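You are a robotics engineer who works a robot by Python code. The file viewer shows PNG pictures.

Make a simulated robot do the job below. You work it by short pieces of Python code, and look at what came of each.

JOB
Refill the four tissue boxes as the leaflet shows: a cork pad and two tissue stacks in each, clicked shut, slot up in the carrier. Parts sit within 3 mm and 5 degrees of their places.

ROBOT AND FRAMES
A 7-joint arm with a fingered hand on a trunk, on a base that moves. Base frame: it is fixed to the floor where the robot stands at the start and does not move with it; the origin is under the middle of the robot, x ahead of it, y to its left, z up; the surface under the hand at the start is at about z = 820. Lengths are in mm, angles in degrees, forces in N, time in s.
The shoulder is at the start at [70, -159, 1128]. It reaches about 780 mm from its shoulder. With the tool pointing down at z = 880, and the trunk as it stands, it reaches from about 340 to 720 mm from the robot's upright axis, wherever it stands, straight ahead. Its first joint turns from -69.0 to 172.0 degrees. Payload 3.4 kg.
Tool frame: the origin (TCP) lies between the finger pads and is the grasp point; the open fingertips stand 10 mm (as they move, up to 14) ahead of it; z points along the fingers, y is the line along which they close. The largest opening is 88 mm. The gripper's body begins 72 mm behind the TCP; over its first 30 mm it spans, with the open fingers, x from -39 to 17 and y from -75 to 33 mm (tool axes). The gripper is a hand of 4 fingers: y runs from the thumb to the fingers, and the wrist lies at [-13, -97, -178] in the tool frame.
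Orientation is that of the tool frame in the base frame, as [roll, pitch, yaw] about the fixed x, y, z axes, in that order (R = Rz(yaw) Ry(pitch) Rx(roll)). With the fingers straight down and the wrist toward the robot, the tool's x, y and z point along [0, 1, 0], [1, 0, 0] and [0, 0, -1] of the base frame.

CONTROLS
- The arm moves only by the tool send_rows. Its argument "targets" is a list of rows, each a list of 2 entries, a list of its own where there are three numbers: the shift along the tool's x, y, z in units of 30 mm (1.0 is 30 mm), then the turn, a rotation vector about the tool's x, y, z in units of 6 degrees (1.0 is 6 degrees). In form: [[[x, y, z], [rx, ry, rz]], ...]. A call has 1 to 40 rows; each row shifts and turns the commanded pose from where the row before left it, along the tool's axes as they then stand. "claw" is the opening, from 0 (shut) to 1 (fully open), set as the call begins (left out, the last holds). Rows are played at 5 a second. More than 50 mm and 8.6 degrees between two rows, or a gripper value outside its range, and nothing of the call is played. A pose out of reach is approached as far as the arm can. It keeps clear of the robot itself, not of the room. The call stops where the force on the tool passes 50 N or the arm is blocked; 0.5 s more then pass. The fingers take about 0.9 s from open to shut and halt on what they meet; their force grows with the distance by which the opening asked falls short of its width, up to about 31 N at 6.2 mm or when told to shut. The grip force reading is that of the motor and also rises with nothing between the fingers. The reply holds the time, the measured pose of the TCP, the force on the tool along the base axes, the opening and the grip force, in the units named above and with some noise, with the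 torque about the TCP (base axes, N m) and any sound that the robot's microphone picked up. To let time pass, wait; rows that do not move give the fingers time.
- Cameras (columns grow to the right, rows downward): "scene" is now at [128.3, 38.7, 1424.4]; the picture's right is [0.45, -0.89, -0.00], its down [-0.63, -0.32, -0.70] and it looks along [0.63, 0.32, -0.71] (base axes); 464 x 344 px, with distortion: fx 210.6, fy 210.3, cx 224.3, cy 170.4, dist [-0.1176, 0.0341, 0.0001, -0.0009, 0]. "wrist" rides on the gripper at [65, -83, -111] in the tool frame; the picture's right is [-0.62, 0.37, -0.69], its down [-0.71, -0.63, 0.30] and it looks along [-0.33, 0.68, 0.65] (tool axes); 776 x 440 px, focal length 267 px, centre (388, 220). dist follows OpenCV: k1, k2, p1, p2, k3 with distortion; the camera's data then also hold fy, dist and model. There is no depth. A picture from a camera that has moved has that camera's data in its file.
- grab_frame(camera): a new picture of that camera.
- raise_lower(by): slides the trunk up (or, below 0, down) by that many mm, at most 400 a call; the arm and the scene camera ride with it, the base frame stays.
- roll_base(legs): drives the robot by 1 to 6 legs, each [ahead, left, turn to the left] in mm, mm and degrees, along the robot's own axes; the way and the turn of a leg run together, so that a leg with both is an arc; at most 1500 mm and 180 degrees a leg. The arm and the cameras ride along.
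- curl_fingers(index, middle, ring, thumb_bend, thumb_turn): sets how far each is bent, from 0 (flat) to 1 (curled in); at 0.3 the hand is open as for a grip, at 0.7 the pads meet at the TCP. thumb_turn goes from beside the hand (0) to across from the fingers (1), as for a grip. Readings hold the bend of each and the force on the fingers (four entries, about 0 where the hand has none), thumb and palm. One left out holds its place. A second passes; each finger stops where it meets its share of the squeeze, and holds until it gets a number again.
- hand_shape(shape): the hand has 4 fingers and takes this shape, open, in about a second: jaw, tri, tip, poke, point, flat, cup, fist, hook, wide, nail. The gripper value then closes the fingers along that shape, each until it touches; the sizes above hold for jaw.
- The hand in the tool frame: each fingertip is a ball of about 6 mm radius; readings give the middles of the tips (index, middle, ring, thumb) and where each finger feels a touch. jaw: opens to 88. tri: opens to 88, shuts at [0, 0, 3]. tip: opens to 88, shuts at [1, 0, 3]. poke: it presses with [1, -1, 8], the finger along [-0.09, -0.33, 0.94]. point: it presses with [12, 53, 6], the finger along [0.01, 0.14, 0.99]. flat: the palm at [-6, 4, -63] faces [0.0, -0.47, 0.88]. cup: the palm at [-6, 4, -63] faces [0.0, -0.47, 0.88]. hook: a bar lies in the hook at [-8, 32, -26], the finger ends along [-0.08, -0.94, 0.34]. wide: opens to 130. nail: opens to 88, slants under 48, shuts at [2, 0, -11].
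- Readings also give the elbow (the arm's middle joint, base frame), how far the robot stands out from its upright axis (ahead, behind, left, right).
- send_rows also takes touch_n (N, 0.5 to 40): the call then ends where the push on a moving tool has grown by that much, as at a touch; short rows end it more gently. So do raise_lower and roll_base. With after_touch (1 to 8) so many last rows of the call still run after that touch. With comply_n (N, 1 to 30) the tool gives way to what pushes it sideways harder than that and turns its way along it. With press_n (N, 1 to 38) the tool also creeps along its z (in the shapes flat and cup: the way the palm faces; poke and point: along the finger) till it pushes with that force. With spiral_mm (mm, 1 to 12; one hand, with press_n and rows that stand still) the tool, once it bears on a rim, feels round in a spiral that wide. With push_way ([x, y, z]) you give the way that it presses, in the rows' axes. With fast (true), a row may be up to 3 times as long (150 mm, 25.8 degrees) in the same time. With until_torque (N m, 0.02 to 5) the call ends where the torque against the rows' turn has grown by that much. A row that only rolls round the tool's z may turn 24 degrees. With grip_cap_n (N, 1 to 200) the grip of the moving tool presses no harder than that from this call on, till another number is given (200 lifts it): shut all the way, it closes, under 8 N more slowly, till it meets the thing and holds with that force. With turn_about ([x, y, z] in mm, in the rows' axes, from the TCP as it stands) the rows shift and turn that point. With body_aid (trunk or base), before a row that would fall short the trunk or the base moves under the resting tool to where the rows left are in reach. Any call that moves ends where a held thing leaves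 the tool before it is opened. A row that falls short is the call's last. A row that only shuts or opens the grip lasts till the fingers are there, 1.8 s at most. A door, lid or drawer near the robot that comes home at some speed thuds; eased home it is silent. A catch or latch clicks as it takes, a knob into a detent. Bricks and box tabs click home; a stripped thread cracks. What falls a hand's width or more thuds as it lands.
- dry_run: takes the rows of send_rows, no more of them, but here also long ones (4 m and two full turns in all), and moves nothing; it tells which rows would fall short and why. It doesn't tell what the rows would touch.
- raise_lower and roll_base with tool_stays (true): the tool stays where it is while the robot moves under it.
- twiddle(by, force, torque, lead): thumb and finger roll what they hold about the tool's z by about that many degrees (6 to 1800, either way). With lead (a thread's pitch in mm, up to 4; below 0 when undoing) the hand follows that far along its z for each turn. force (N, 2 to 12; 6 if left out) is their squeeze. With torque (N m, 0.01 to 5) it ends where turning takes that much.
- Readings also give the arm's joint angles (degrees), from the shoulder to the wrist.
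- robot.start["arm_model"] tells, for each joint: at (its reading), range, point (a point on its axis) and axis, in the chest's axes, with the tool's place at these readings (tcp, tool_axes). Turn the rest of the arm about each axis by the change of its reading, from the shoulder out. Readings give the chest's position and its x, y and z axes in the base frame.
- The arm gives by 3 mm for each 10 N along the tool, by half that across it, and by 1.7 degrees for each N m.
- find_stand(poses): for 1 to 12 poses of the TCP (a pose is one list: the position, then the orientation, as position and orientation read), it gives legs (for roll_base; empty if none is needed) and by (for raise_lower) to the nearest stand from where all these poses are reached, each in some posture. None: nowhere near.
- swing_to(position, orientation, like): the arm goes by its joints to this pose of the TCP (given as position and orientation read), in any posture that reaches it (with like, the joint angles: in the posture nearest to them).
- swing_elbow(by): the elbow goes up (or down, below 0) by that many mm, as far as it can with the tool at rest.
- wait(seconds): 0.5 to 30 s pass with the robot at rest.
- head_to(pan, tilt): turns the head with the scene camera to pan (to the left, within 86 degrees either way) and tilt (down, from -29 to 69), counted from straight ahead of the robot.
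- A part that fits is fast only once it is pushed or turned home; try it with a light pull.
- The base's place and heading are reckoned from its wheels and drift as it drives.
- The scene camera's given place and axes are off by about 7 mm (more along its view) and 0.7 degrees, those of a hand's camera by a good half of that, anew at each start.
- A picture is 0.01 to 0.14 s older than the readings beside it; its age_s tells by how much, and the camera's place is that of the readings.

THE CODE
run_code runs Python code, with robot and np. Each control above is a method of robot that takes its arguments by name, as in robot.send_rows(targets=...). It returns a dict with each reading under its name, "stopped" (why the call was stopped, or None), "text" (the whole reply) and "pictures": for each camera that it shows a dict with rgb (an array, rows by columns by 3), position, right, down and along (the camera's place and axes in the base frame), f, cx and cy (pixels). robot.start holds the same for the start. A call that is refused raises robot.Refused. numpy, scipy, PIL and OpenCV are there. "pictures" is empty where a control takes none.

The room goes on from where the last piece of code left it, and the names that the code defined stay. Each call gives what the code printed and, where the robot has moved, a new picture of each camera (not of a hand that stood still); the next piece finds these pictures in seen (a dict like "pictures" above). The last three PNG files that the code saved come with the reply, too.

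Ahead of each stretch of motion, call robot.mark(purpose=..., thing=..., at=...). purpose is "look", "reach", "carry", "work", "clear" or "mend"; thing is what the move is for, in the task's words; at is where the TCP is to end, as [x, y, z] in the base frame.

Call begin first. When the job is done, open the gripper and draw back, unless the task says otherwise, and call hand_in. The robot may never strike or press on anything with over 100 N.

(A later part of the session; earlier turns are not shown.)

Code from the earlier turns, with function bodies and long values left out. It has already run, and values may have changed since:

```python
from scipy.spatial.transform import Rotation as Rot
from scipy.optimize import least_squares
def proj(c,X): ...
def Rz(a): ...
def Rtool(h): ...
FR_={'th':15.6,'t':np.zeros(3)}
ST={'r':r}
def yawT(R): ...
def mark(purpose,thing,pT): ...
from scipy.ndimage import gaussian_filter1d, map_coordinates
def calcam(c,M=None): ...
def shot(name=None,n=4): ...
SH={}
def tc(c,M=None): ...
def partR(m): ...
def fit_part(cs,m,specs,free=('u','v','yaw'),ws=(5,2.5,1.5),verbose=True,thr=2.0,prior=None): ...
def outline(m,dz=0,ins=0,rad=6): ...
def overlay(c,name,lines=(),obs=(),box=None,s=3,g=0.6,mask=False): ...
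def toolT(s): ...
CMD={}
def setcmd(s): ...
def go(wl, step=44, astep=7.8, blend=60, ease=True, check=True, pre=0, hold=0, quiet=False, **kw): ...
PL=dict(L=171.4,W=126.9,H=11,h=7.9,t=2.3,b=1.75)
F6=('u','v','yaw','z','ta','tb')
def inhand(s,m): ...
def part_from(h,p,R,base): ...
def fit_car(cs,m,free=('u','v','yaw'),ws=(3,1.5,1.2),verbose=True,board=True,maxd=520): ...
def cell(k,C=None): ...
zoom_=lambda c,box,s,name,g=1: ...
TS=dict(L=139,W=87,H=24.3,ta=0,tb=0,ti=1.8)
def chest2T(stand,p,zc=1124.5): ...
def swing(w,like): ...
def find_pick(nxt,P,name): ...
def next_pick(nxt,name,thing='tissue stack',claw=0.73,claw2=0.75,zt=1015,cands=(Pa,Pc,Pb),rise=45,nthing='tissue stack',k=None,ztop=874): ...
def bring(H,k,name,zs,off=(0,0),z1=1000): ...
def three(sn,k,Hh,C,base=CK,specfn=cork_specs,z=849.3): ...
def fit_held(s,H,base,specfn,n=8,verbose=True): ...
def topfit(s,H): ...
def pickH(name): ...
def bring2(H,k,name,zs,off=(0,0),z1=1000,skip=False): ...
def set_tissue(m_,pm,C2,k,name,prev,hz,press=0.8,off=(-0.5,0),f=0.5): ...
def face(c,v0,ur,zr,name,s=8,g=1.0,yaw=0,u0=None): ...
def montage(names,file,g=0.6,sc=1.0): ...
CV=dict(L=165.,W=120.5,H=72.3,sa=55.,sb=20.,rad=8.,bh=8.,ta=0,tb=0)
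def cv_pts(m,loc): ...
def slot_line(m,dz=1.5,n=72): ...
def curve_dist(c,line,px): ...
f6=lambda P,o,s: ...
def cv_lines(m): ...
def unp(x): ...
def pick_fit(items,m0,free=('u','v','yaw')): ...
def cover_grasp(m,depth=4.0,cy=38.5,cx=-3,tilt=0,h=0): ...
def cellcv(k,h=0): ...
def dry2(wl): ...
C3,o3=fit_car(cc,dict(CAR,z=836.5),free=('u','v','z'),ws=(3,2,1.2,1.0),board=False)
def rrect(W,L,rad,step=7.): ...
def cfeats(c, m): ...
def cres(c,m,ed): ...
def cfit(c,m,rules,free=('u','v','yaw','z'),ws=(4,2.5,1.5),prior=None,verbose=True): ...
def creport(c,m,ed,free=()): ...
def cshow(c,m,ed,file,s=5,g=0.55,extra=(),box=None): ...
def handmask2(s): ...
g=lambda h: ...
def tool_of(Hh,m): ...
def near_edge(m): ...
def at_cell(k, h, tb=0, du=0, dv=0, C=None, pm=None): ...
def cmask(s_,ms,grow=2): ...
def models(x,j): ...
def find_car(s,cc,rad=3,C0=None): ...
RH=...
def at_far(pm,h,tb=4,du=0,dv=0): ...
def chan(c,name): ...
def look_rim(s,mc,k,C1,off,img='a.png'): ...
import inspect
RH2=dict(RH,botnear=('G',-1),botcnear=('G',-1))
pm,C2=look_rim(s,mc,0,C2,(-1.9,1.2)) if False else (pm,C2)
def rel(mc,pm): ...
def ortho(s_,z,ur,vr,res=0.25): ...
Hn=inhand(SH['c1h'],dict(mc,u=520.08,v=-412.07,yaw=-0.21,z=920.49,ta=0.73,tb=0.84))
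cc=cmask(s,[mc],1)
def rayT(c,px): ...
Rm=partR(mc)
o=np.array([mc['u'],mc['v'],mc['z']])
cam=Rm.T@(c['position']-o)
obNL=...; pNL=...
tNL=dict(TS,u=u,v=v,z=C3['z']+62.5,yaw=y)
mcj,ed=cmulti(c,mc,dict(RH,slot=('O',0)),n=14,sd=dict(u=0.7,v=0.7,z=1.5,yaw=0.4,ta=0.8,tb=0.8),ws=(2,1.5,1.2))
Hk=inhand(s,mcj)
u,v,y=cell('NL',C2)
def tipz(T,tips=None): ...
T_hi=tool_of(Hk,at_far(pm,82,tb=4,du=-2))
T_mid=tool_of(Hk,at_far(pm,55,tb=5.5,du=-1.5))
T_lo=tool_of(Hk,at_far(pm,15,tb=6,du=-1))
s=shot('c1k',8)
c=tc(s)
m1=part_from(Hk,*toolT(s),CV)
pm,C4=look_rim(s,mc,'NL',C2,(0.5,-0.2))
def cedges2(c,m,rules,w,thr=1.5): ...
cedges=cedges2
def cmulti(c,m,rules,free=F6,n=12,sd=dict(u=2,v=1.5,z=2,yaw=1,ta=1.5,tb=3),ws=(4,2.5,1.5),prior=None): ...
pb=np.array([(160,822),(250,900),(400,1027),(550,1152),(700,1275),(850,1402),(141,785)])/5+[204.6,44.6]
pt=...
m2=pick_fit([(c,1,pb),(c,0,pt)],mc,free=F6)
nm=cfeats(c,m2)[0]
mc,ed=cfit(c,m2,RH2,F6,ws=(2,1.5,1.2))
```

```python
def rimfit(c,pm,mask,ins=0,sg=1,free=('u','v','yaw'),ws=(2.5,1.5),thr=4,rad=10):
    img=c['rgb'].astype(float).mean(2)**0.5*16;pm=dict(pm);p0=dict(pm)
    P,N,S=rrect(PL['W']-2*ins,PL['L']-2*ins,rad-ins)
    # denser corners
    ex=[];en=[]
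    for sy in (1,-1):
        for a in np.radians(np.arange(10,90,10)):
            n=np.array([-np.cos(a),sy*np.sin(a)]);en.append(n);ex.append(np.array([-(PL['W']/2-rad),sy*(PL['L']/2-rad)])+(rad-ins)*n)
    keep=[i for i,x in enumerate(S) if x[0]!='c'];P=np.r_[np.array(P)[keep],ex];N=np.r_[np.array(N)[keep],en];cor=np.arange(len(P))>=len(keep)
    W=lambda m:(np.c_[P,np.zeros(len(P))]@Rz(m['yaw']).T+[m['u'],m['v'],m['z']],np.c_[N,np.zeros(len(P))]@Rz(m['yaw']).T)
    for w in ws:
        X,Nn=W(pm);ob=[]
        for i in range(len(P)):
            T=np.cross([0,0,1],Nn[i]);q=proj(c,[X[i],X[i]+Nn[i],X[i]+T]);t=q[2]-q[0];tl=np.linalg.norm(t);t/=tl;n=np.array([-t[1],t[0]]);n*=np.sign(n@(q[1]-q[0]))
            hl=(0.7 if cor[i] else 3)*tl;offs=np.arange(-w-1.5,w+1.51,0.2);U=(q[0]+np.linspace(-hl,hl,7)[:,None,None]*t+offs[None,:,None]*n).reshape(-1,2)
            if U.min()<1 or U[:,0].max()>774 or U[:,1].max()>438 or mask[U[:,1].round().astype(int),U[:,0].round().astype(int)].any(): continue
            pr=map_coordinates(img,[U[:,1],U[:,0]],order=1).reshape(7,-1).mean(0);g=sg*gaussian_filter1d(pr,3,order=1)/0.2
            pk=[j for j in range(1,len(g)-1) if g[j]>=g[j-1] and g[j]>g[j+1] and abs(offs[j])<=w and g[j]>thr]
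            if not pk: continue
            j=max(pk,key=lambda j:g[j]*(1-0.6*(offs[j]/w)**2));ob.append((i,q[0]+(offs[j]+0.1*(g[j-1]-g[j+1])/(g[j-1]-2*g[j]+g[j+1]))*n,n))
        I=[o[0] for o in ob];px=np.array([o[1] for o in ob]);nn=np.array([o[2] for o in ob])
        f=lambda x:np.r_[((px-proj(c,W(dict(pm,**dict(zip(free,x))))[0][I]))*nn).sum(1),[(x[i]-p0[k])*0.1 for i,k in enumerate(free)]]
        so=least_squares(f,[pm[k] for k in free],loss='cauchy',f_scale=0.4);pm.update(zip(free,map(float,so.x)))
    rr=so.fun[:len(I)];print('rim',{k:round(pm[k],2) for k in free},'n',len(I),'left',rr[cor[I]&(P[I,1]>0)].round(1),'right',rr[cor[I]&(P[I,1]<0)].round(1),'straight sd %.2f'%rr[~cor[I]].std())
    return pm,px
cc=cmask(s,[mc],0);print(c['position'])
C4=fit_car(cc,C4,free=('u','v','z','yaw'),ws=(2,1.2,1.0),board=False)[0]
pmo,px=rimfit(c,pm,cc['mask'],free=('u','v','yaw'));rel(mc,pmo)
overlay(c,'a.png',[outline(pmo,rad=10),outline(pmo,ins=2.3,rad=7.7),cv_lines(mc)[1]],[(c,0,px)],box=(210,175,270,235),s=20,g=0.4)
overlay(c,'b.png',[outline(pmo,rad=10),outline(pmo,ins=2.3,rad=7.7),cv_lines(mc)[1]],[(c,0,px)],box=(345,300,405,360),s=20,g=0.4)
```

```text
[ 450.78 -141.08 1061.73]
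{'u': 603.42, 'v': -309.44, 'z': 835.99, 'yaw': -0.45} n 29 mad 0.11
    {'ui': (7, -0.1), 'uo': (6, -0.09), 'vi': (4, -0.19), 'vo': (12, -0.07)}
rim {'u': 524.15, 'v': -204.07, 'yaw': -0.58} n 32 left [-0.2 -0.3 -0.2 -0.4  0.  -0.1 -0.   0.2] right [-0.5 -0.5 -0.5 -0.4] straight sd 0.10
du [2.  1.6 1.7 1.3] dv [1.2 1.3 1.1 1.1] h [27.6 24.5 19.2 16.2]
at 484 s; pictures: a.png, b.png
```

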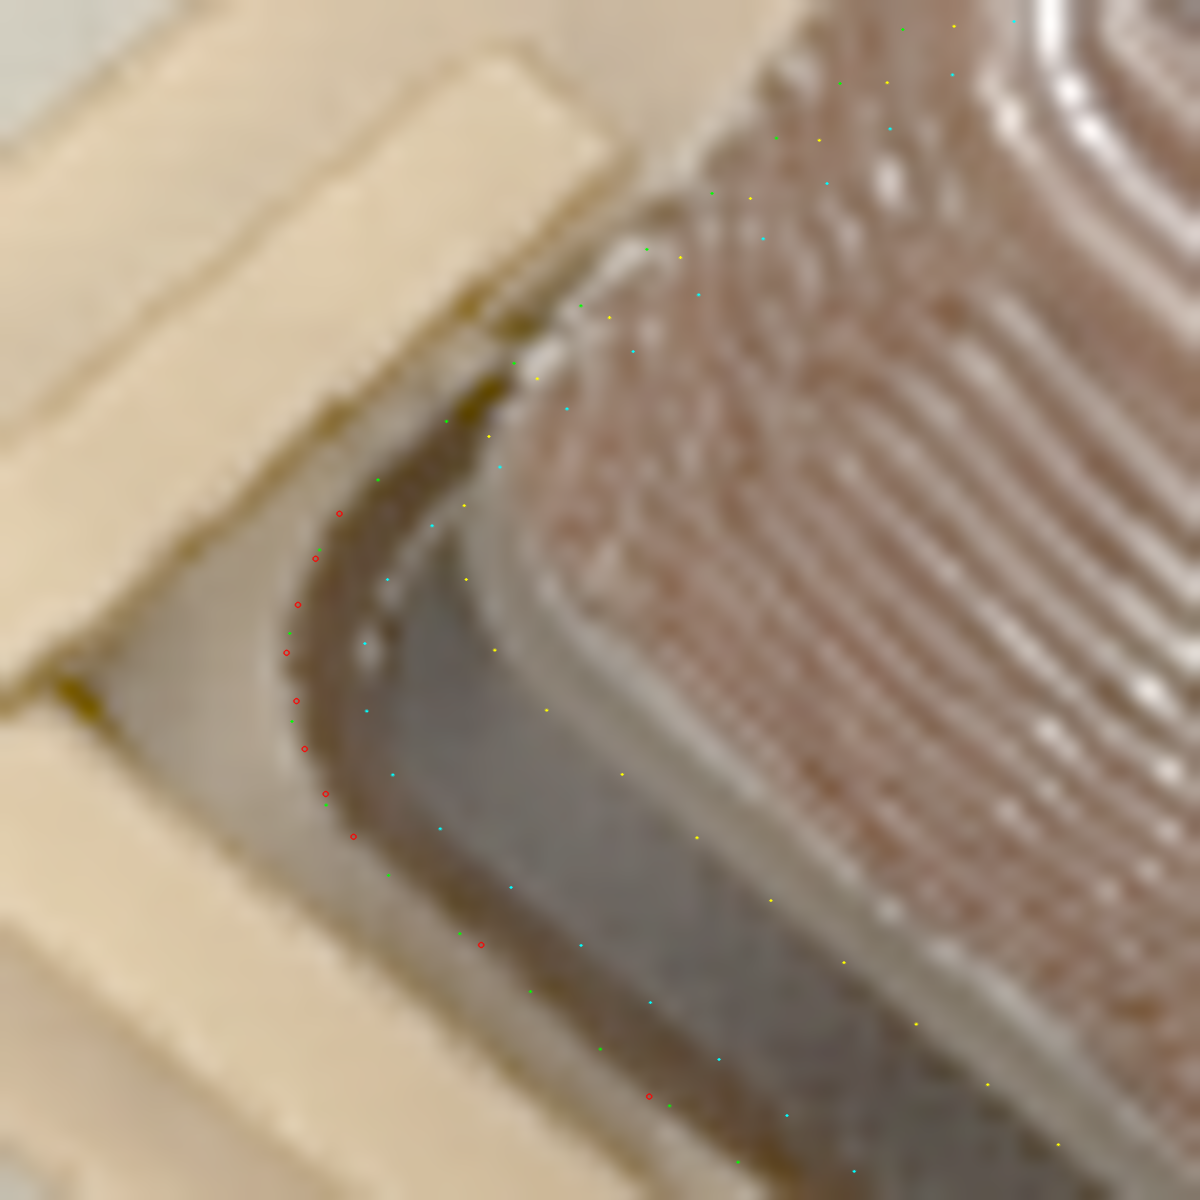

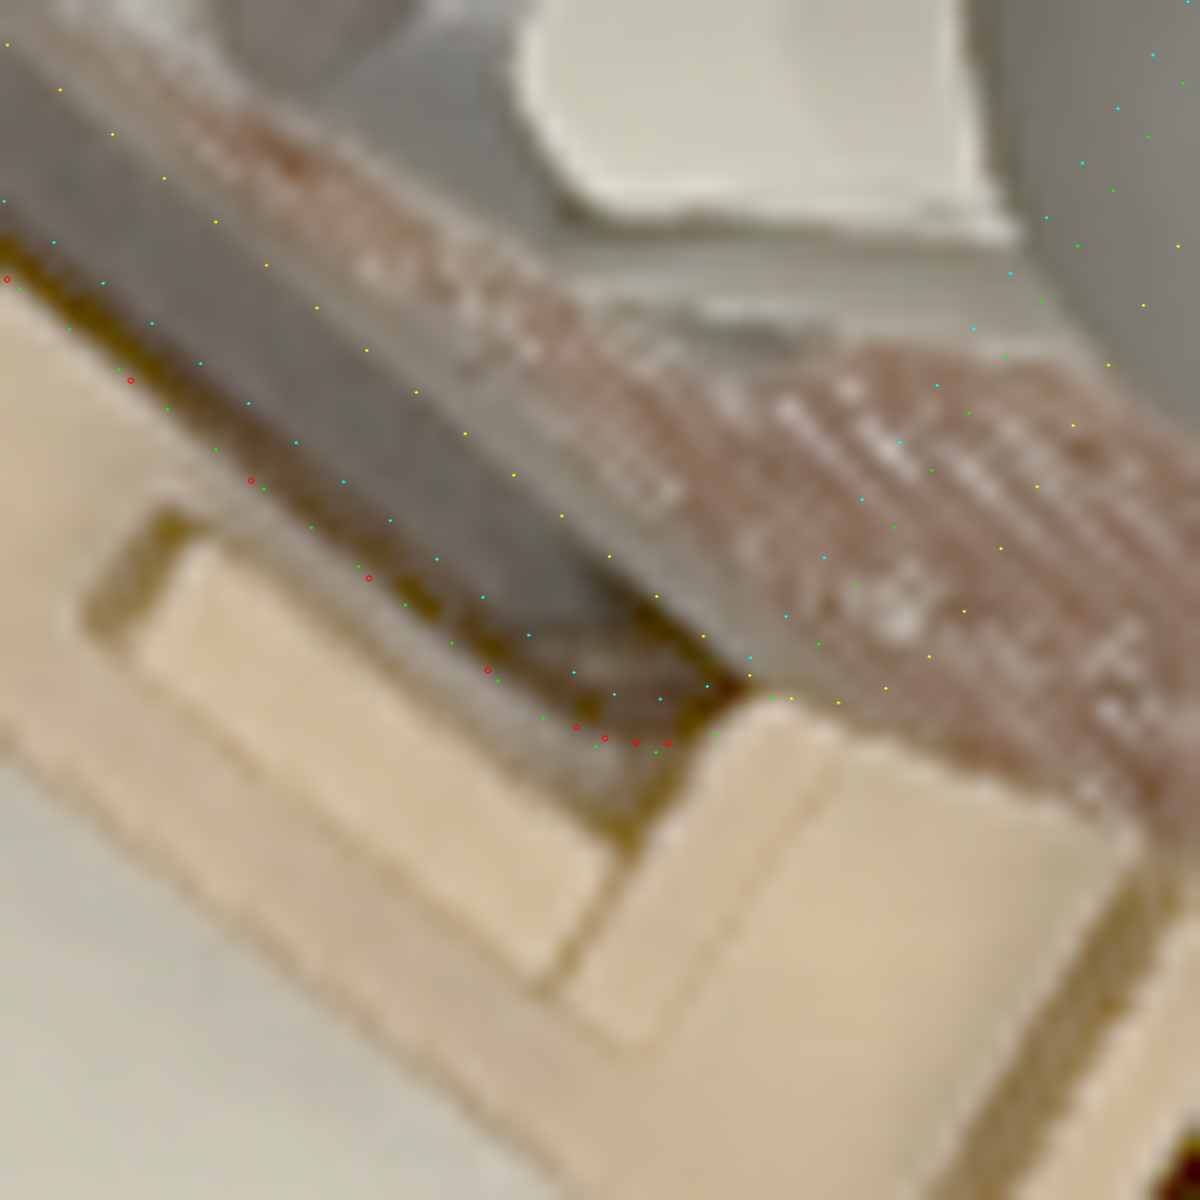

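```python
pm=dict(pmo,v=-203.85,yaw=-0.52)
Hk=inhand(s,mc);print(Hk[0],Rot.from_matrix(Hk[1]@Rtool(0)).as_rotvec(degrees=True))
def tgt(pm,h,tb,du,dv,ta=0):
    m_=dict(CV,u=0,v=0,z=0,yaw=pm['yaw'],ta=ta,tb=tb);e=np.array([pm['u'],pm['v'],pm['z']-7.9+h])+Rz(pm['yaw'])@np.array([CV['Wb']/2+du,dv,0])
    o_=e-partR(m_)@np.array([CV['Wb']/2,0,-CV['H']]);return dict(m_,u=o_[0],v=o_[1],z=o_[2])
Ta=tool_of(Hk,tgt(pm,13,6.5,-1.6,0.4,0.3));Tb=tool_of(Hk,tgt(pm,5.6,6.5,-1.6,0.4,0.3))
print(Ta[0],Tb[0],tipz(Tb),np.degrees(Tb[1][:2,2]))
assert tipz(Tb)[:3].min()>909.3
setcmd(s)
r=go([Ta,Tb],step=4,blend=2,hold=3)
def look_held(name,H0,pm,sd=dict(u=1,v=0.7,z=1,yaw=0.4,ta=0.6,tb=1.8),rules=None):
    s=shot(name,8);s['mask']=handmask2(s);c=tc(s)
    m1=part_from(H0,*toolT(s),CV)
    mc,ed=cmulti(c,m1,rules or RH3,n=14,sd=sd,ws=(3,2,1.2))
    pmo,px=rimfit(c,pm,cmask(s,[mc],0)['mask']);rel(mc,pmo)
    cshow(c,mc,ed,'b.png',s=5,box=(205,45,505,370),g=0.5,extra=[outline(pmo,rad=10)])
    print('tips z',tipz(toolT(s)),'in hand',inhand(s,mc)[0].round(1),Rot.from_matrix(inhand(s,mc)[1]@Rtool(0)).as_rotvec(degrees=True).round(1))
    return s,c,mc,pmo
RH3=dict(RH2,botnear=('G',-1,6),topfar=('O',1,6),topleft=('O',1,6),topright=('O',1,6))
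s,c,mc,pmo=look_held('c1l',Hk,pm)
```

```text
[  1.26  37.62 -21.02] [-16.84  -0.68  -1.86]
[ 488.7  -203.29  924.66] [ 488.7  -203.29  917.26] [908.9 910.7 910.7 921.7] [-22.67   1.43]
Traceback (most recent call last):
  File "code260", line 8, in <module>
    assert tipz(Tb)[:3].min()>909.3
           ^^^^^^^^^^^^^^^^^^^^^^^^
AssertionError
at 484 s; pictures: none, as the robot has not moved
```

```python
Ta=tool_of(Hk,tgt(pm,13,7.7,-1.8,0.4,0.3));Tb=tool_of(Hk,tgt(pm,6.2,7.7,-1.8,0.4,0.3))
print(Ta[0],Tb[0],tipz(Tb),np.degrees(Tb[1][:2,2]))
assert tipz(Tb)[:3].min()>910.5
setcmd(s)
r=go([Ta,Tb],step=4,blend=2,hold=3)
def look_held(name,H0,pm,sd=dict(u=1,v=0.7,z=1,yaw=0.4,ta=0.6,tb=1.8),rules=None):
    s=shot(name,8);s['mask']=handmask2(s);c=tc(s)
    m1=part_from(H0,*toolT(s),CV)
    mc,ed=cmulti(c,m1,rules or RH3,n=14,sd=sd,ws=(3,2,1.2))
    pmo,px=rimfit(c,pm,cmask(s,[mc],0)['mask']);rel(mc,pmo)
    cshow(c,mc,ed,'b.png',s=5,box=(205,45,505,370),g=0.5,extra=[outline(pmo,rad=10)])
    print('tips z',tipz(toolT(s)),'in hand',inhand(s,mc)[0].round(1),Rot.from_matrix(inhand(s,mc)[1]@Rtool(0)).as_rotvec(degrees=True).round(1))
    return s,c,mc,pmo
RH3=dict(RH2,botnear=('G',-1,6),topfar=('O',1,6),topleft=('O',1,6),topright=('O',1,6))
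s,c,mc,pmo=look_held('c1l',Hk,pm)
```

```text
[ 490.16 -203.31  926.59] [ 490.16 -203.31  919.79] [911.1 913.  912.9 924.6] [-23.77   1.43]
t 486.4 TCP [ 491.97 -203.6   919.7 ] yaw -2.6 tilt [-23.44   1.6 ] F [-0.7, -0.4, -0.2] T [-0.01, 0.05, 0.02] gap 19.9 grip 6.2 stop None
  bend [0.62, 0.66, 0.6, 0.59, 1.0] ff [4.2, 0.5, 0.0, 0.0, 5.0, 0.0] tips [[5.7, 15.3, 2.6], [-9.2, 11.1, 2.3], [-22.9, 17.4, -0.6], [-0.5, -18.8, 3.3]]
   ['mean force: [-0.67, 0.28, -0.67]', 'touch: [[6.5, 18.8, -10.9], [-10.5, 20.6, -10.9], -, [0.6, -15.8, 1.3]]', "joints allow a turn about the tool's z of: [160.0, -150.0]"]
{'u': 532.32, 'v': -203.75, 'yaw': -0.1, 'z': 925.25, 'ta': 0.05, 'tb': 5.34} inl 51
    topcleft n1 -0.10±0.00 | topleft n10 -0.02±0.08 | botcnear n3 0.32±0.25 | botnear n12 -0.04±0.07 | topcright n3 0.08±0.30 | topright n1 0.95±0.00 | topfar n9 -0.04±0.16 | slot n16 -0.11±0.33
rim {'u': 526.05, 'v': -203.11, 'yaw': -0.52} n 24 left [-0.  -0.  -0.1  0.   0.   0.1 -0.2  0.1] right [] straight sd 0.05
du [-1.1 -0.  -1.6 -0.6] dv [-1.  -1.  -0.1 -0.1] h [21.3 21.2 10.3 10.2]
tips z [911.8 913.7 913.6 925.2] in hand [  1.9  35.3 -21.2] [-18.9  -1.2  -2.4]
at 486 s; pictures: scene, wrist, b.png
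```

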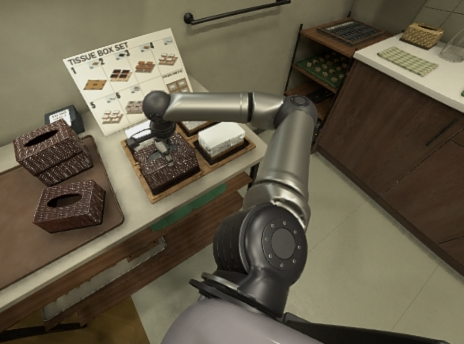

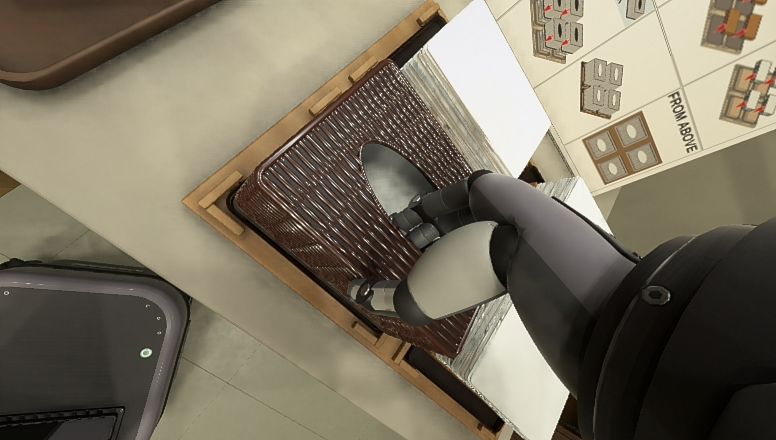

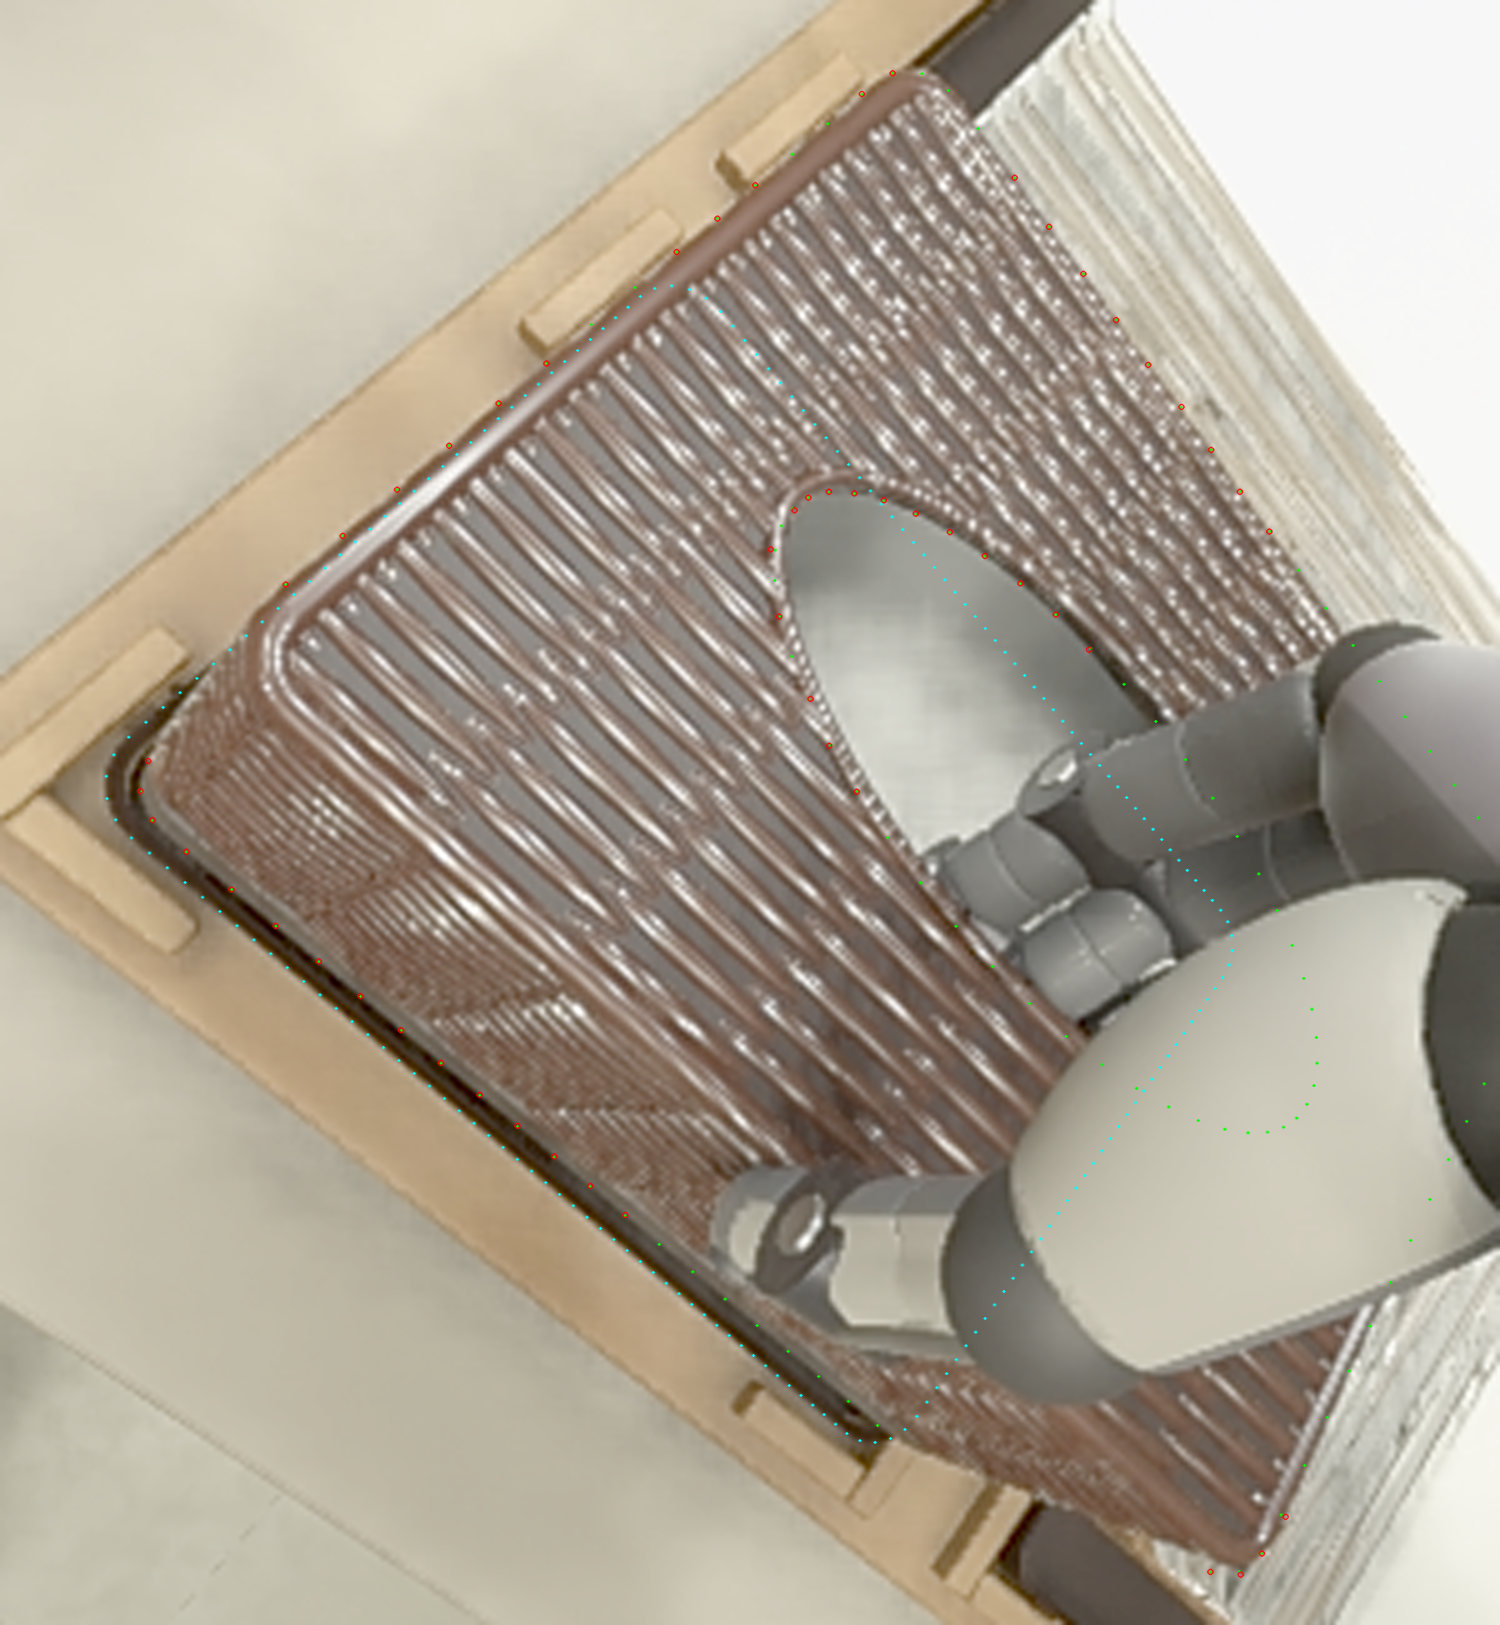

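```python
cc=cmask(s,[mc],0)
C5=fit_car(cc,C4,free=('u','v','z','yaw'),ws=(3,2,1.2,1.0),board=False)[0];u,v,y=cell('NL',C5);print('plate off',pmo['u']-u,pmo['v']-v,'before',524.15-cell('NL',C4)[0],-204.07-cell('NL',C4)[1])
pNR0=dict(PL,u=521.4,v=-411.1,z=842.25,yaw=-0.44,ta=0,tb=0)
for n in ('c1e','c1g','c1h','c1i'):
    s_=SH[n];s_['mask']=handmask2(s_);c_=tc(s_);m1=part_from(Hn,*toolT(s_),CV)
    if n=='c1e': m1['tb']+=3
    m_,ed=cmulti(c_,m1,RH3,n=14,sd=dict(u=1,v=0.7,z=1,yaw=0.6,ta=0.6,tb=1.2),ws=(3,2,1.2))
    p_,px=rimfit(c_,pNR0,cmask(s_,[m_],0)['mask']);print(n,end=' ');rel(m_,p_)
```

```text
{'u': 604.97, 'v': -308.36, 'z': 835.52, 'yaw': -0.4} n 31 mad 0.11
    {'ui': (7, -0.01), 'uo': (6, -0.08), 'vi': (6, -0.29), 'vo': (12, -0.03)}
plate off 0.6527059850645855 -0.5914799694342037 before 0.21720940489888108 -0.5322896946502453
{'u': 526.49, 'v': -410.32, 'yaw': 0.9, 'z': 927.51, 'ta': 0.59, 'tb': 4.55} inl 56
    topcleft n3 -0.11±0.33 | topleft n14 0.10±0.10 | botcnear n2 -0.17±0.08 | botnear n14 0.01±0.07 | topcright n1 -0.19±0.00 | topfar n9 0.01±0.17 | slot n20 -0.02±0.51
rim {'u': 520.68, 'v': -412.64, 'yaw': -0.59} n 29 left [ 0.4  1.5 -0.5 -0.  -0.1  0.4] right [ 0.5  1.  -0. ] straight sd 0.10
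c1e du [-1.9  1.8 -2.4  1.4] dv [1.4 1.5 4.5 4.6] h [22.5 21.  13.  11.5]
{'u': 526.74, 'v': -411.53, 'yaw': -0.46, 'z': 921.9, 'ta': -0.33, 'tb': 2.28} inl 55
    topcleft n2 -0.05±0.05 | topleft n14 0.03±0.15 | botcnear n2 0.18±0.22 | botnear n12 -0.04±0.04 | topcright n1 -0.04±0.00 | topright n2 0.26±0.15 | topfar n9 -0.13±0.15 | slot n19 -0.13±0.45
rim {'u': 520.63, 'v': -411.73, 'yaw': -0.48} n 32 left [ 0.5  1.4 -0.7 -0.5 -0.5  0.1  0.3] right [-1.3  1.3  0.6 -1. ] straight sd 0.42
c1g du [3.1 3.1 3.  3. ] dv [-0.2 -0.2 -0.2 -0.2] h [13.2 14.   8.4  9.3]
{'u': 522.02, 'v': -412.16, 'yaw': -0.07, 'z': 920.39, 'ta': 0.99, 'tb': 2.46} inl 56
    topcleft n2 -0.23±0.21 | topleft n14 0.03±0.13 | botcnear n3 -0.34±0.32 | botnear n13 0.00±0.10 | topfar n9 -0.05±0.07 | slot n18 -0.08±0.33
numpy/_core/_methods.py:222: RuntimeWarning: Degrees of freedom <= 0 for slice
  ret = _var(a, axis=axis, dtype=dtype, out=out, ddof=ddof,
numpy/_core/_methods.py:180: RuntimeWarning: invalid value encountered in divide
  arrmean = um.true_divide(arrmean, div, out=arrmean,
numpy/_core/_methods.py:214: RuntimeWarning: invalid value encountered in scalar divide
  ret = ret.dtype.type(ret / rcount)
rim {'u': 521.72, 'v': -411.74, 'yaw': -0.29} n 6 left [ 0.3 -0.1 -0.1 -0.2 -0.   0.3] right [] straight sd nan
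c1h du [-3.2 -2.7 -3.3 -2.8] dv [0.6 0.7 1.1 1.1] h [13.5 11.   8.4  5.9]
{'u': 523.5, 'v': -411.86, 'yaw': -0.92, 'z': 920.47, 'ta': 0.42, 'tb': 3.77} inl 42
    topcleft n3 0.61±0.37 | topleft n14 -0.00±0.18 | botcnear n2 -0.48±0.55 | botnear n12 -0.01±0.39 | botcright n1 0.86±0.00 | topcright n2 -0.16±0.06 | topright n2 0.08±0.23 | topfar n5 0.18±0.84 | slot n15 0.07±0.45
rim {'u': 519.06, 'v': -413.35, 'yaw': -1.97} n 9 left [-1.3  0.2  0.1 -0.2 -0.2 -0.  -0.   0.7] right [] straight sd 0.00
c1i du [-1.8  0.8 -2.1  0.5] dv [1.  1.  3.2 3.2] h [14.3 13.3  6.5  5.5]
at 486 s; pictures: none, as the robot has not moved
```

```python
Hk=inhand(s,mc);setcmd(s);p0,R0=CMD['p'].copy(),CMD['R'].copy()
ctr=near_edge(mc).mean(0)
def shifted(p0,R0,ctr,d,yaw=0,ta=0,tb=0):
    Q=Rz(yaw)@Rot.from_rotvec([ta,tb,0],degrees=True).as_matrix();return (ctr+Q@(p0-ctr)+np.array(d,float),Q@R0)
r=go([shifted(p0,R0,ctr,[0,0.3,3]),shifted(p0,R0,ctr,[-0.2,1.3,3],-0.4),shifted(p0,R0,ctr,[-0.2,1.3,-1.2],-0.4)],step=2.5,blend=0.6,hold=5,ease=False)
s,c,mc,pmo=look_held('c1m',Hk,pmo,sd=dict(u=0.5,v=0.5,z=0.7,yaw=0.3,ta=0.5,tb=0.6))
```

```text
t 488.3 TCP [ 490.92 -202.89  919.  ] yaw -2.6 tilt [-23.44   1.6 ] F [-0.1, 0.0, 0.0] T [-0.02, 0.07, -0.03] gap 20.3 grip 6.2 stop None
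  bend [0.62, 0.66, 0.6, 0.59, 1.0] ff [4.4, 0.3, 0.0, 0.0, 5.1, 0.1] tips [[5.7, 15.3, 2.6], [-9.2, 11.1, 2.3], [-22.9, 17.4, -0.6], [0.5, -18.4, 2.1]]
   ['mean force: [-0.17, 0.05, -0.69]', 'touch: [[6.6, 19.6, -10.7], -, -, [0.8, -15.1, 0.6]]', "joints allow a turn about the tool's z of: [170.0, -160.0]"]
{'u': 530.71, 'v': -201.01, 'yaw': 0.51, 'z': 922.47, 'ta': -1.55, 'tb': 5.6} inl 50
    topcleft n1 -0.12±0.00 | topleft n14 -0.02±0.09 | botcnear n2 0.08±0.05 | botnear n12 -0.03±0.07 | topcright n2 0.07±0.56 | topright n1 1.25±0.00 | topfar n9 -0.01±0.10 | slot n16 -0.07±0.39
rim {'u': 525.23, 'v': -202.37, 'yaw': -0.14} n 8 left [ 0.1  0.  -0.   0.  -0.1 -0.1  0.1  0. ] right [] straight sd nan
du [-2.6 -0.7 -3.2 -1.3] dv [-1.4 -1.3 -0.2 -0.1] h [16.9 20.8  5.3  9.2]
tips z [909.2 911.1 911.  923.5] in hand [  1.9  35.4 -21.1] [-18.7  -2.9  -2.7]
at 488 s; pictures: scene, wrist, b.png
```

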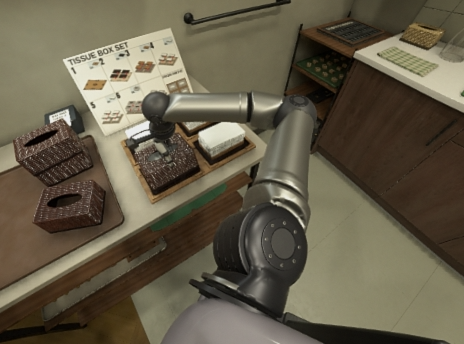

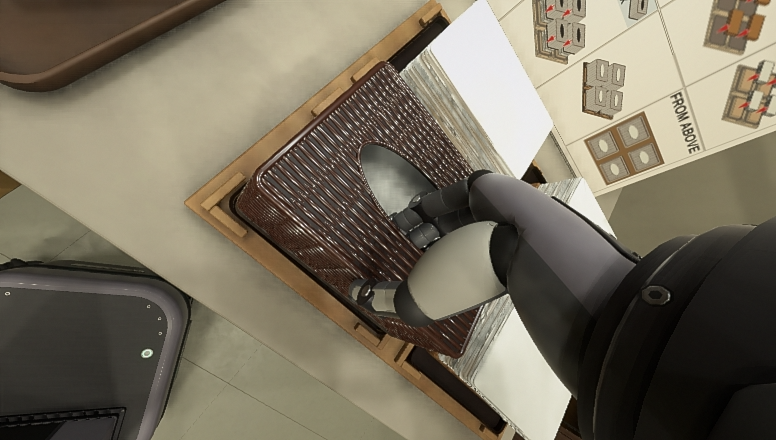

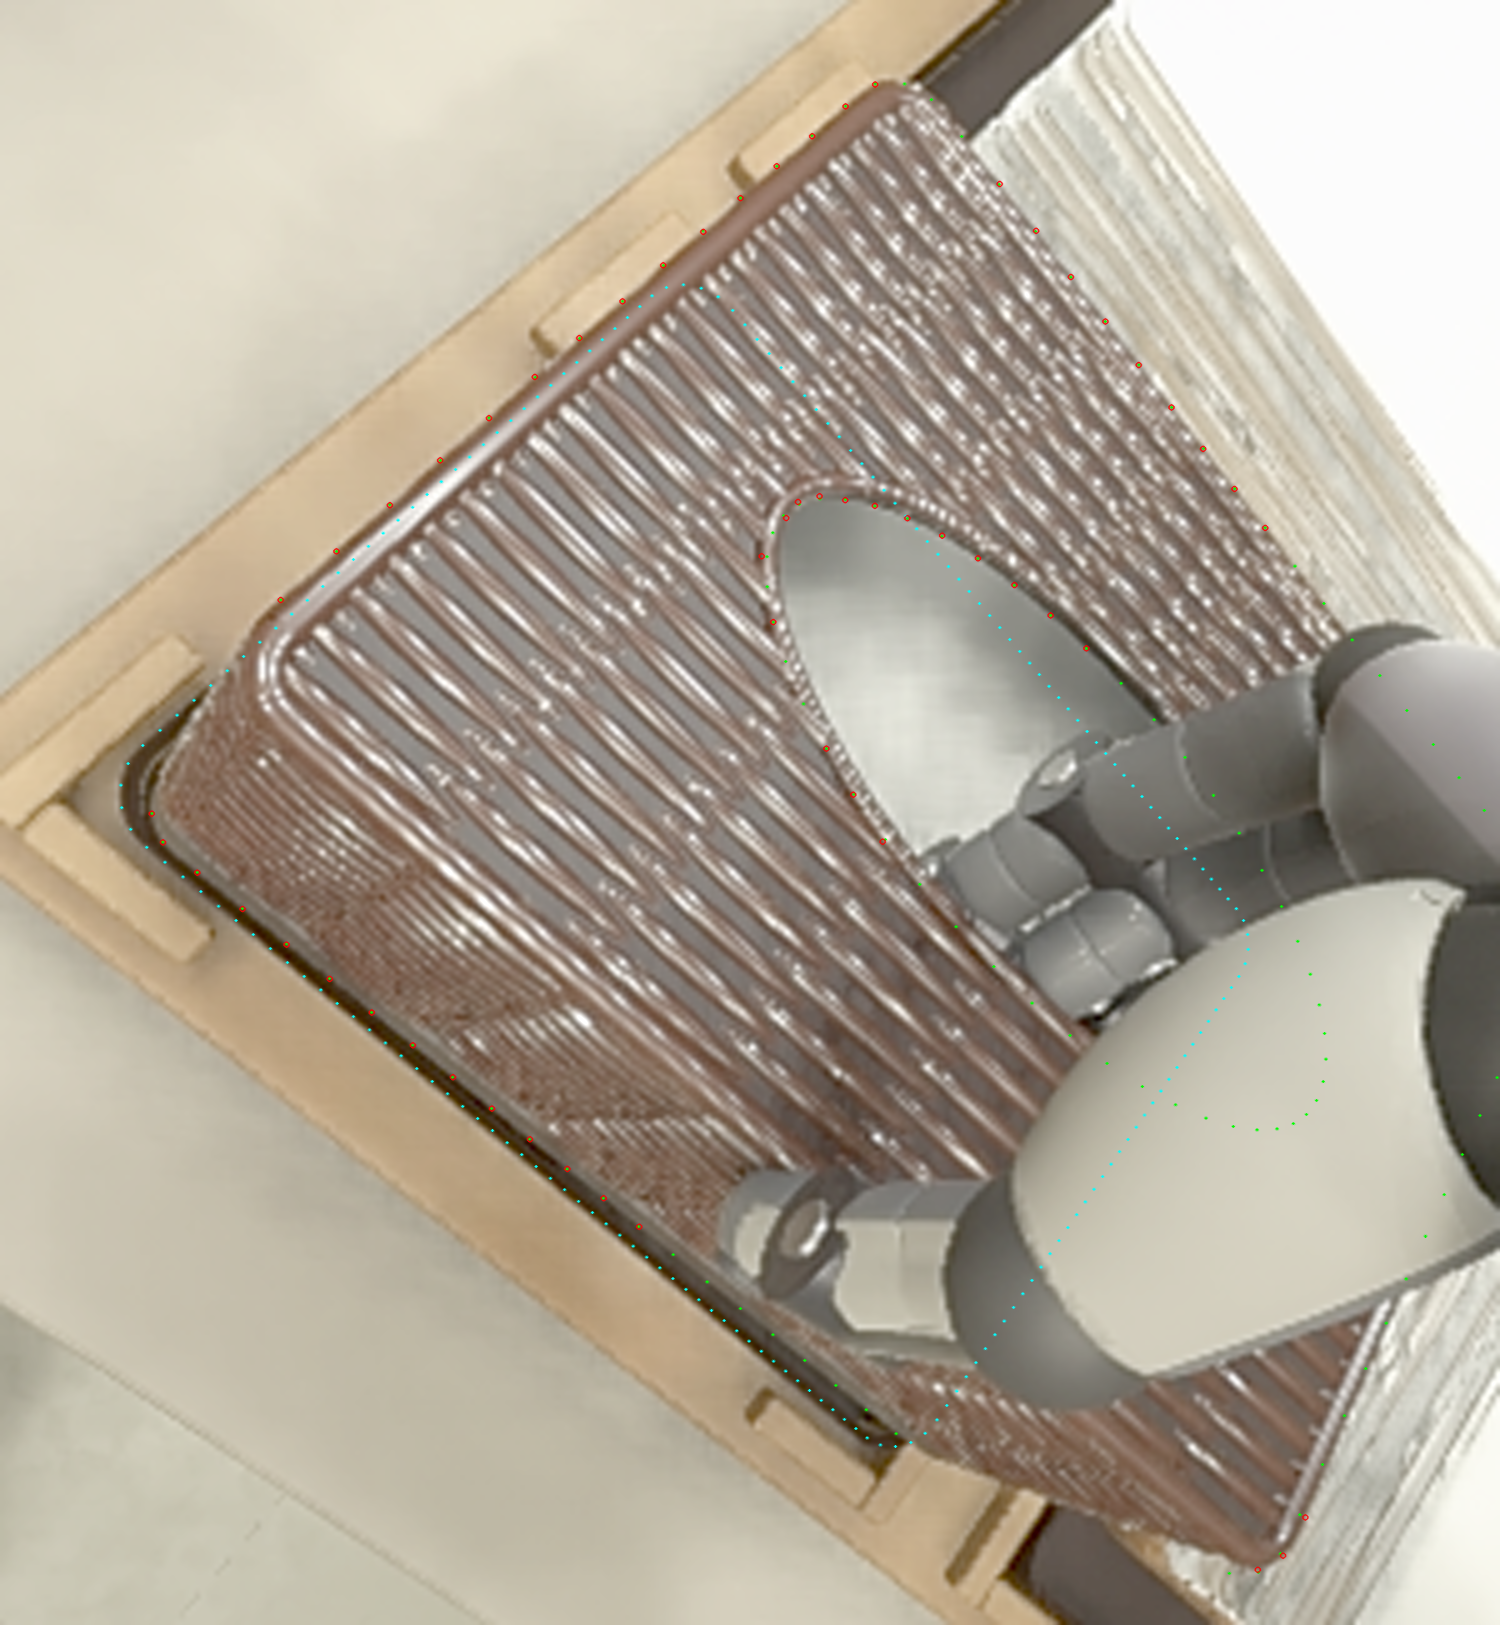

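```python
ps=[robot.grab_frame(camera='wrist')['pictures']['wrist'] for i in range(8)]
P_=np.array([toolT(dict(p,F=dict(FR_)))[0] for p in ps]);print(P_.std(0),P_.mean(0),toolT(s)[0])
A_=np.array([[yawT(toolT(dict(p,F=dict(FR_)))[1]),*np.degrees(toolT(dict(p,F=dict(FR_)))[1][:2,2])] for p in ps]);print(A_.std(0),A_.mean(0))
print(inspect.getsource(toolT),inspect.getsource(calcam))
# free-hanging pose from c1k with the slot's true boundary
sk=SH['c1k'];ck=tc(sk)
RH4=dict(RH3,slot=('O',1,4))
for n in ('c1k','c1l','c1m','c1g'):
    s_=SH[n];c_=tc(s_);m1=part_from(inhand(s,mc),*toolT(s_),CV)
    if n=='c1g': m1=dict(m1,u=524.6,v=-411.5,z=921.6,yaw=-0.6,ta=0,tb=0.5)
    m_,ed=cmulti(c_,m1,RH4,n=10,sd=dict(u=1,v=0.7,z=1,yaw=0.6,ta=1,tb=1.0),ws=(3,2,1.2))
    H_=inhand(s_,m_);print(n,H_[0].round(1),Rot.from_matrix(H_[1]@Rtool(0)).as_rotvec(degrees=True).round(1))
    if n=='c1k': Hfree=H_;cshow(c_,m_,ed,'b.png',s=5,box=(205,45,505,370),g=0.5)
```

```text
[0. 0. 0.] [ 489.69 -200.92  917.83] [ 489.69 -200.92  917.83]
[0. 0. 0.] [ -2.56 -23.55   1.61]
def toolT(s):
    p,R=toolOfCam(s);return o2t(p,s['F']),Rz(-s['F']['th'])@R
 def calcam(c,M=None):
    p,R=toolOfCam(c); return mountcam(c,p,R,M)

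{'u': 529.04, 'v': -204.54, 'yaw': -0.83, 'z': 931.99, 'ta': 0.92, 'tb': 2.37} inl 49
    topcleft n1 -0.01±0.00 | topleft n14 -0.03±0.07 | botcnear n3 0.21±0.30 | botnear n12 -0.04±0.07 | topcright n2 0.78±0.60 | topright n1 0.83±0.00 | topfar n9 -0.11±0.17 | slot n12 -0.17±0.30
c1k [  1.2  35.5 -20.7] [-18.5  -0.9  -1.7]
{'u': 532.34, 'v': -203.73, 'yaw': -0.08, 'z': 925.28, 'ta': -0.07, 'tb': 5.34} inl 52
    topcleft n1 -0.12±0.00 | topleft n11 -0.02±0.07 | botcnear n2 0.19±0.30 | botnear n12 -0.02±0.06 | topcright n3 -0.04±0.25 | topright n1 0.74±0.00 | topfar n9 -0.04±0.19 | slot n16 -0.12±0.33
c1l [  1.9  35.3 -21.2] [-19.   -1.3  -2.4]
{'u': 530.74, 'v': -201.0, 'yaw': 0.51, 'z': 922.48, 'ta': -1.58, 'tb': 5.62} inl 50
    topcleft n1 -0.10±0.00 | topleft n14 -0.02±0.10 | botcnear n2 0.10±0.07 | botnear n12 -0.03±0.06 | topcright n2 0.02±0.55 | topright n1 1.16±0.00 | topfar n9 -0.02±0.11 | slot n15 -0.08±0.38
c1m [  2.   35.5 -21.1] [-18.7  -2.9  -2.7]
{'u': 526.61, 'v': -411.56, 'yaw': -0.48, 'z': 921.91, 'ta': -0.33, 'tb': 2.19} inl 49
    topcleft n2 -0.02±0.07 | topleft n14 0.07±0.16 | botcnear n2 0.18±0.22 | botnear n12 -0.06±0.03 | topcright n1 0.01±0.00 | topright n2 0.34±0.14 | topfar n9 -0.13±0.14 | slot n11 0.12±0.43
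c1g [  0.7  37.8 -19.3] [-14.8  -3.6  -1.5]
at 488 s; pictures: b.png
```

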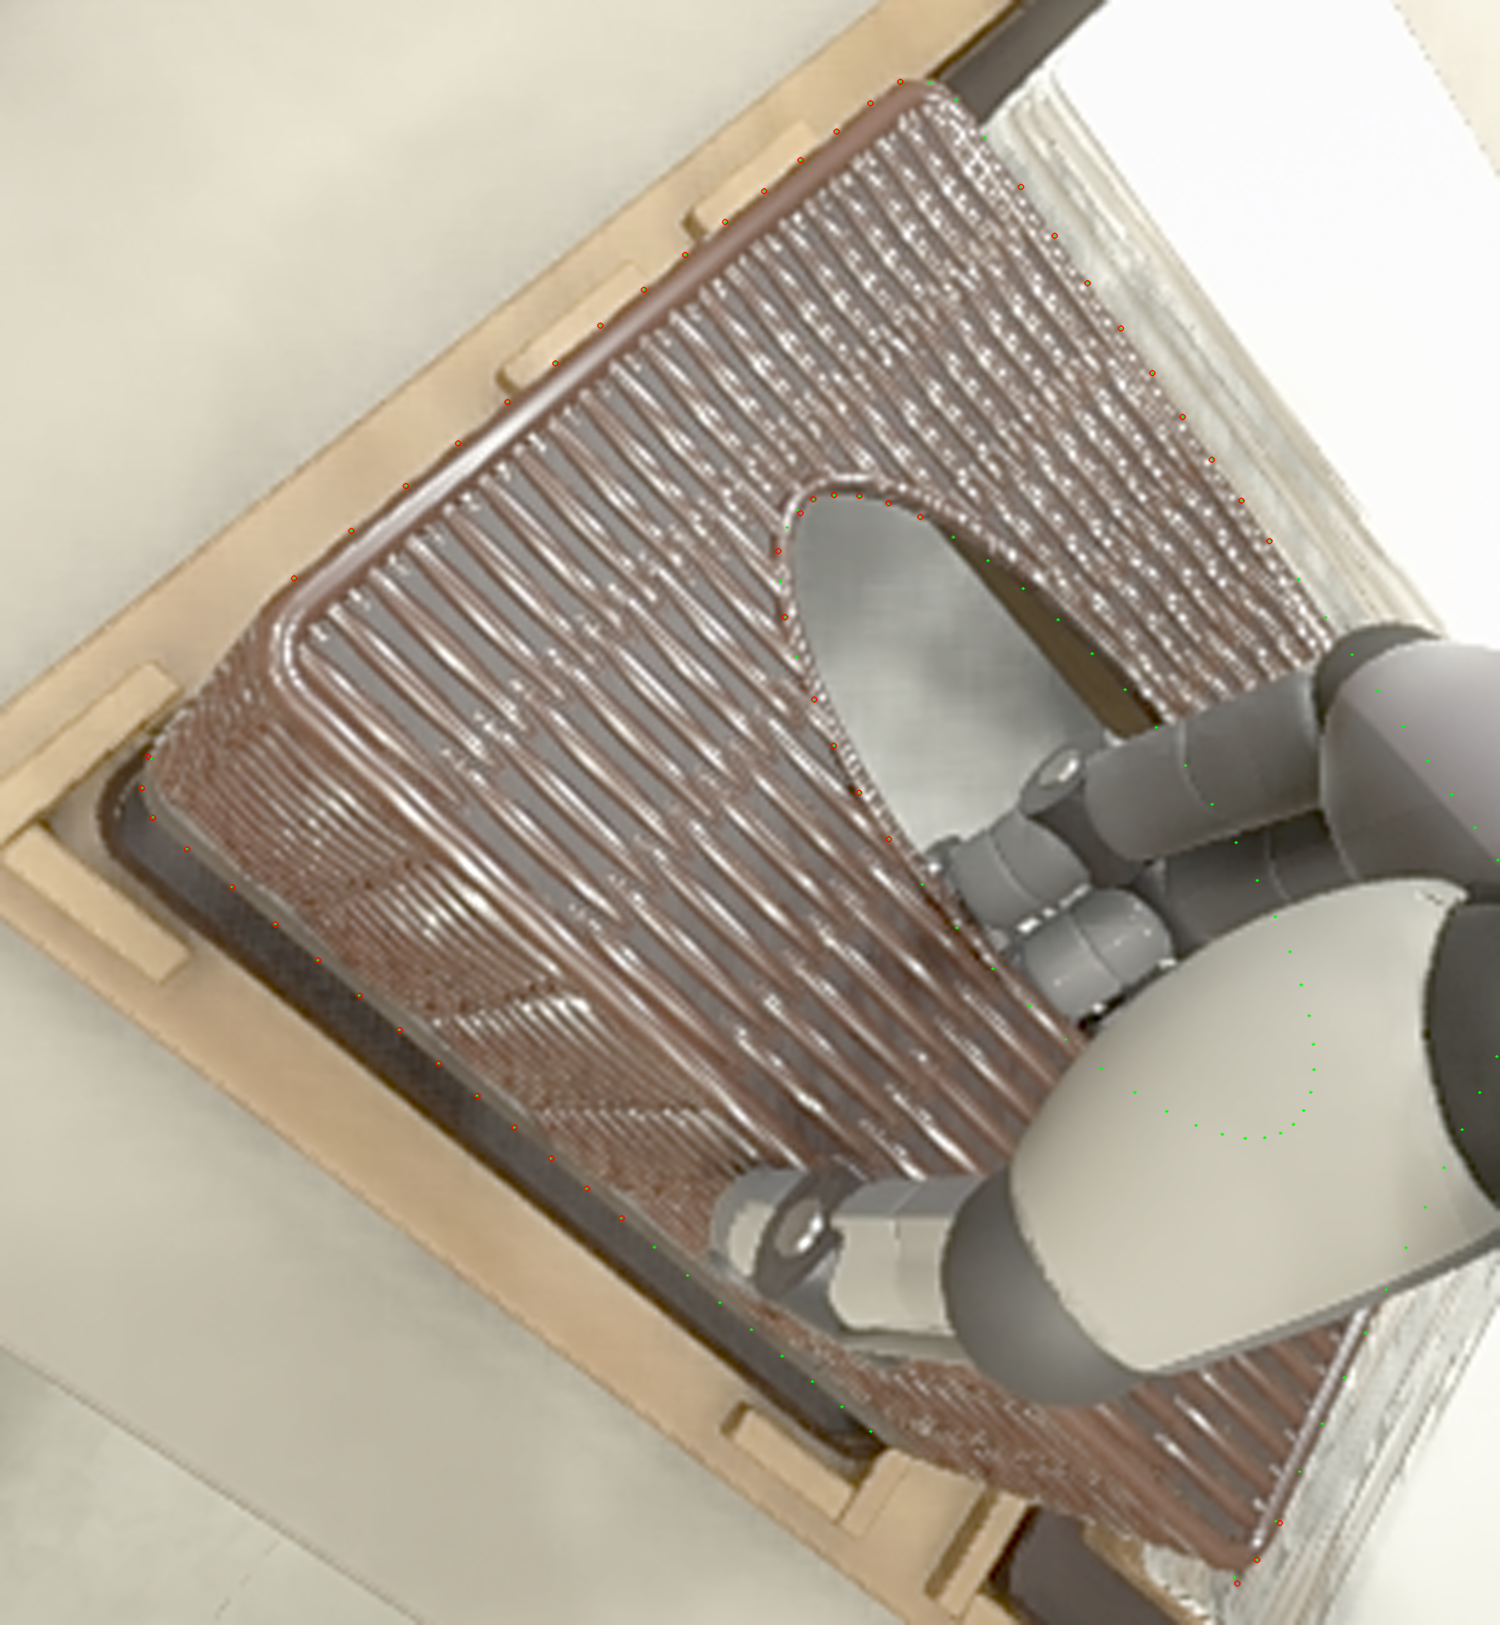

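```python
cc=cmask(s,[mc],0)
C6=fit_car(cc,C5,free=('u','v','z','yaw'),ws=(3,2,1.2,1.0),board=False)[0];u,v,y=cell('NL',C6)
pm=dict(pm,u=u+0.45,v=v-0.55,yaw=y-0.08);p_,px=rimfit(c,pm,cc['mask'],free=('u','v'));print(pm['u'],pm['v']);rel(mc,pm)
tbn=7.2
W=[tool_of(Hfree,tgt(pm,h,tbn,du,dv,ta)) for h,du,dv,ta in ((9.0,-3.3,-0.2,-3.2),(9.0,-3.3,2.7,-3.2),(5.4,-3.0,2.5,0.3))]
p0,R0=toolT(s)
for T in W: print((T[0]-p0).round(1),Rot.from_matrix(T[1]@R0.T).as_rotvec(degrees=True).round(1),(tipz(T)-tipz((p0,R0))).round(1))
```

```text
{'u': 603.45, 'v': -308.16, 'z': 835.63, 'yaw': -0.48} n 32 mad 0.13
    {'ui': (8, -0.12), 'uo': (6, -0.1), 'vi': (7, -0.25), 'vo': (11, -0.1)}
rim {'u': 524.7, 'v': -202.75} n 14 left [ 0.1  0.  -0.   0.  -0.1 -0.1  0.1  0. ] right [] straight sd 0.04
524.4569830694312 -202.78260199668267
du [-2.3  0.6 -2.9 -0. ] dv [-1.4 -1.3  0.6  0.7] h [16.9 20.8  5.3  9.2]
[0.6 2.6 4.4] [-3.2  1.5  0.5] [3.8 4.7 5.4 4.8]
[0.6 5.5 4.4] [-3.2  1.5  0.5] [3.8 4.7 5.4 4.8]
[0.9 0.7 1. ] [0.3 1.4 0.3] [0.7 0.7 0.5 1.4]
at 488 s; pictures: none, as the robot has not moved
```

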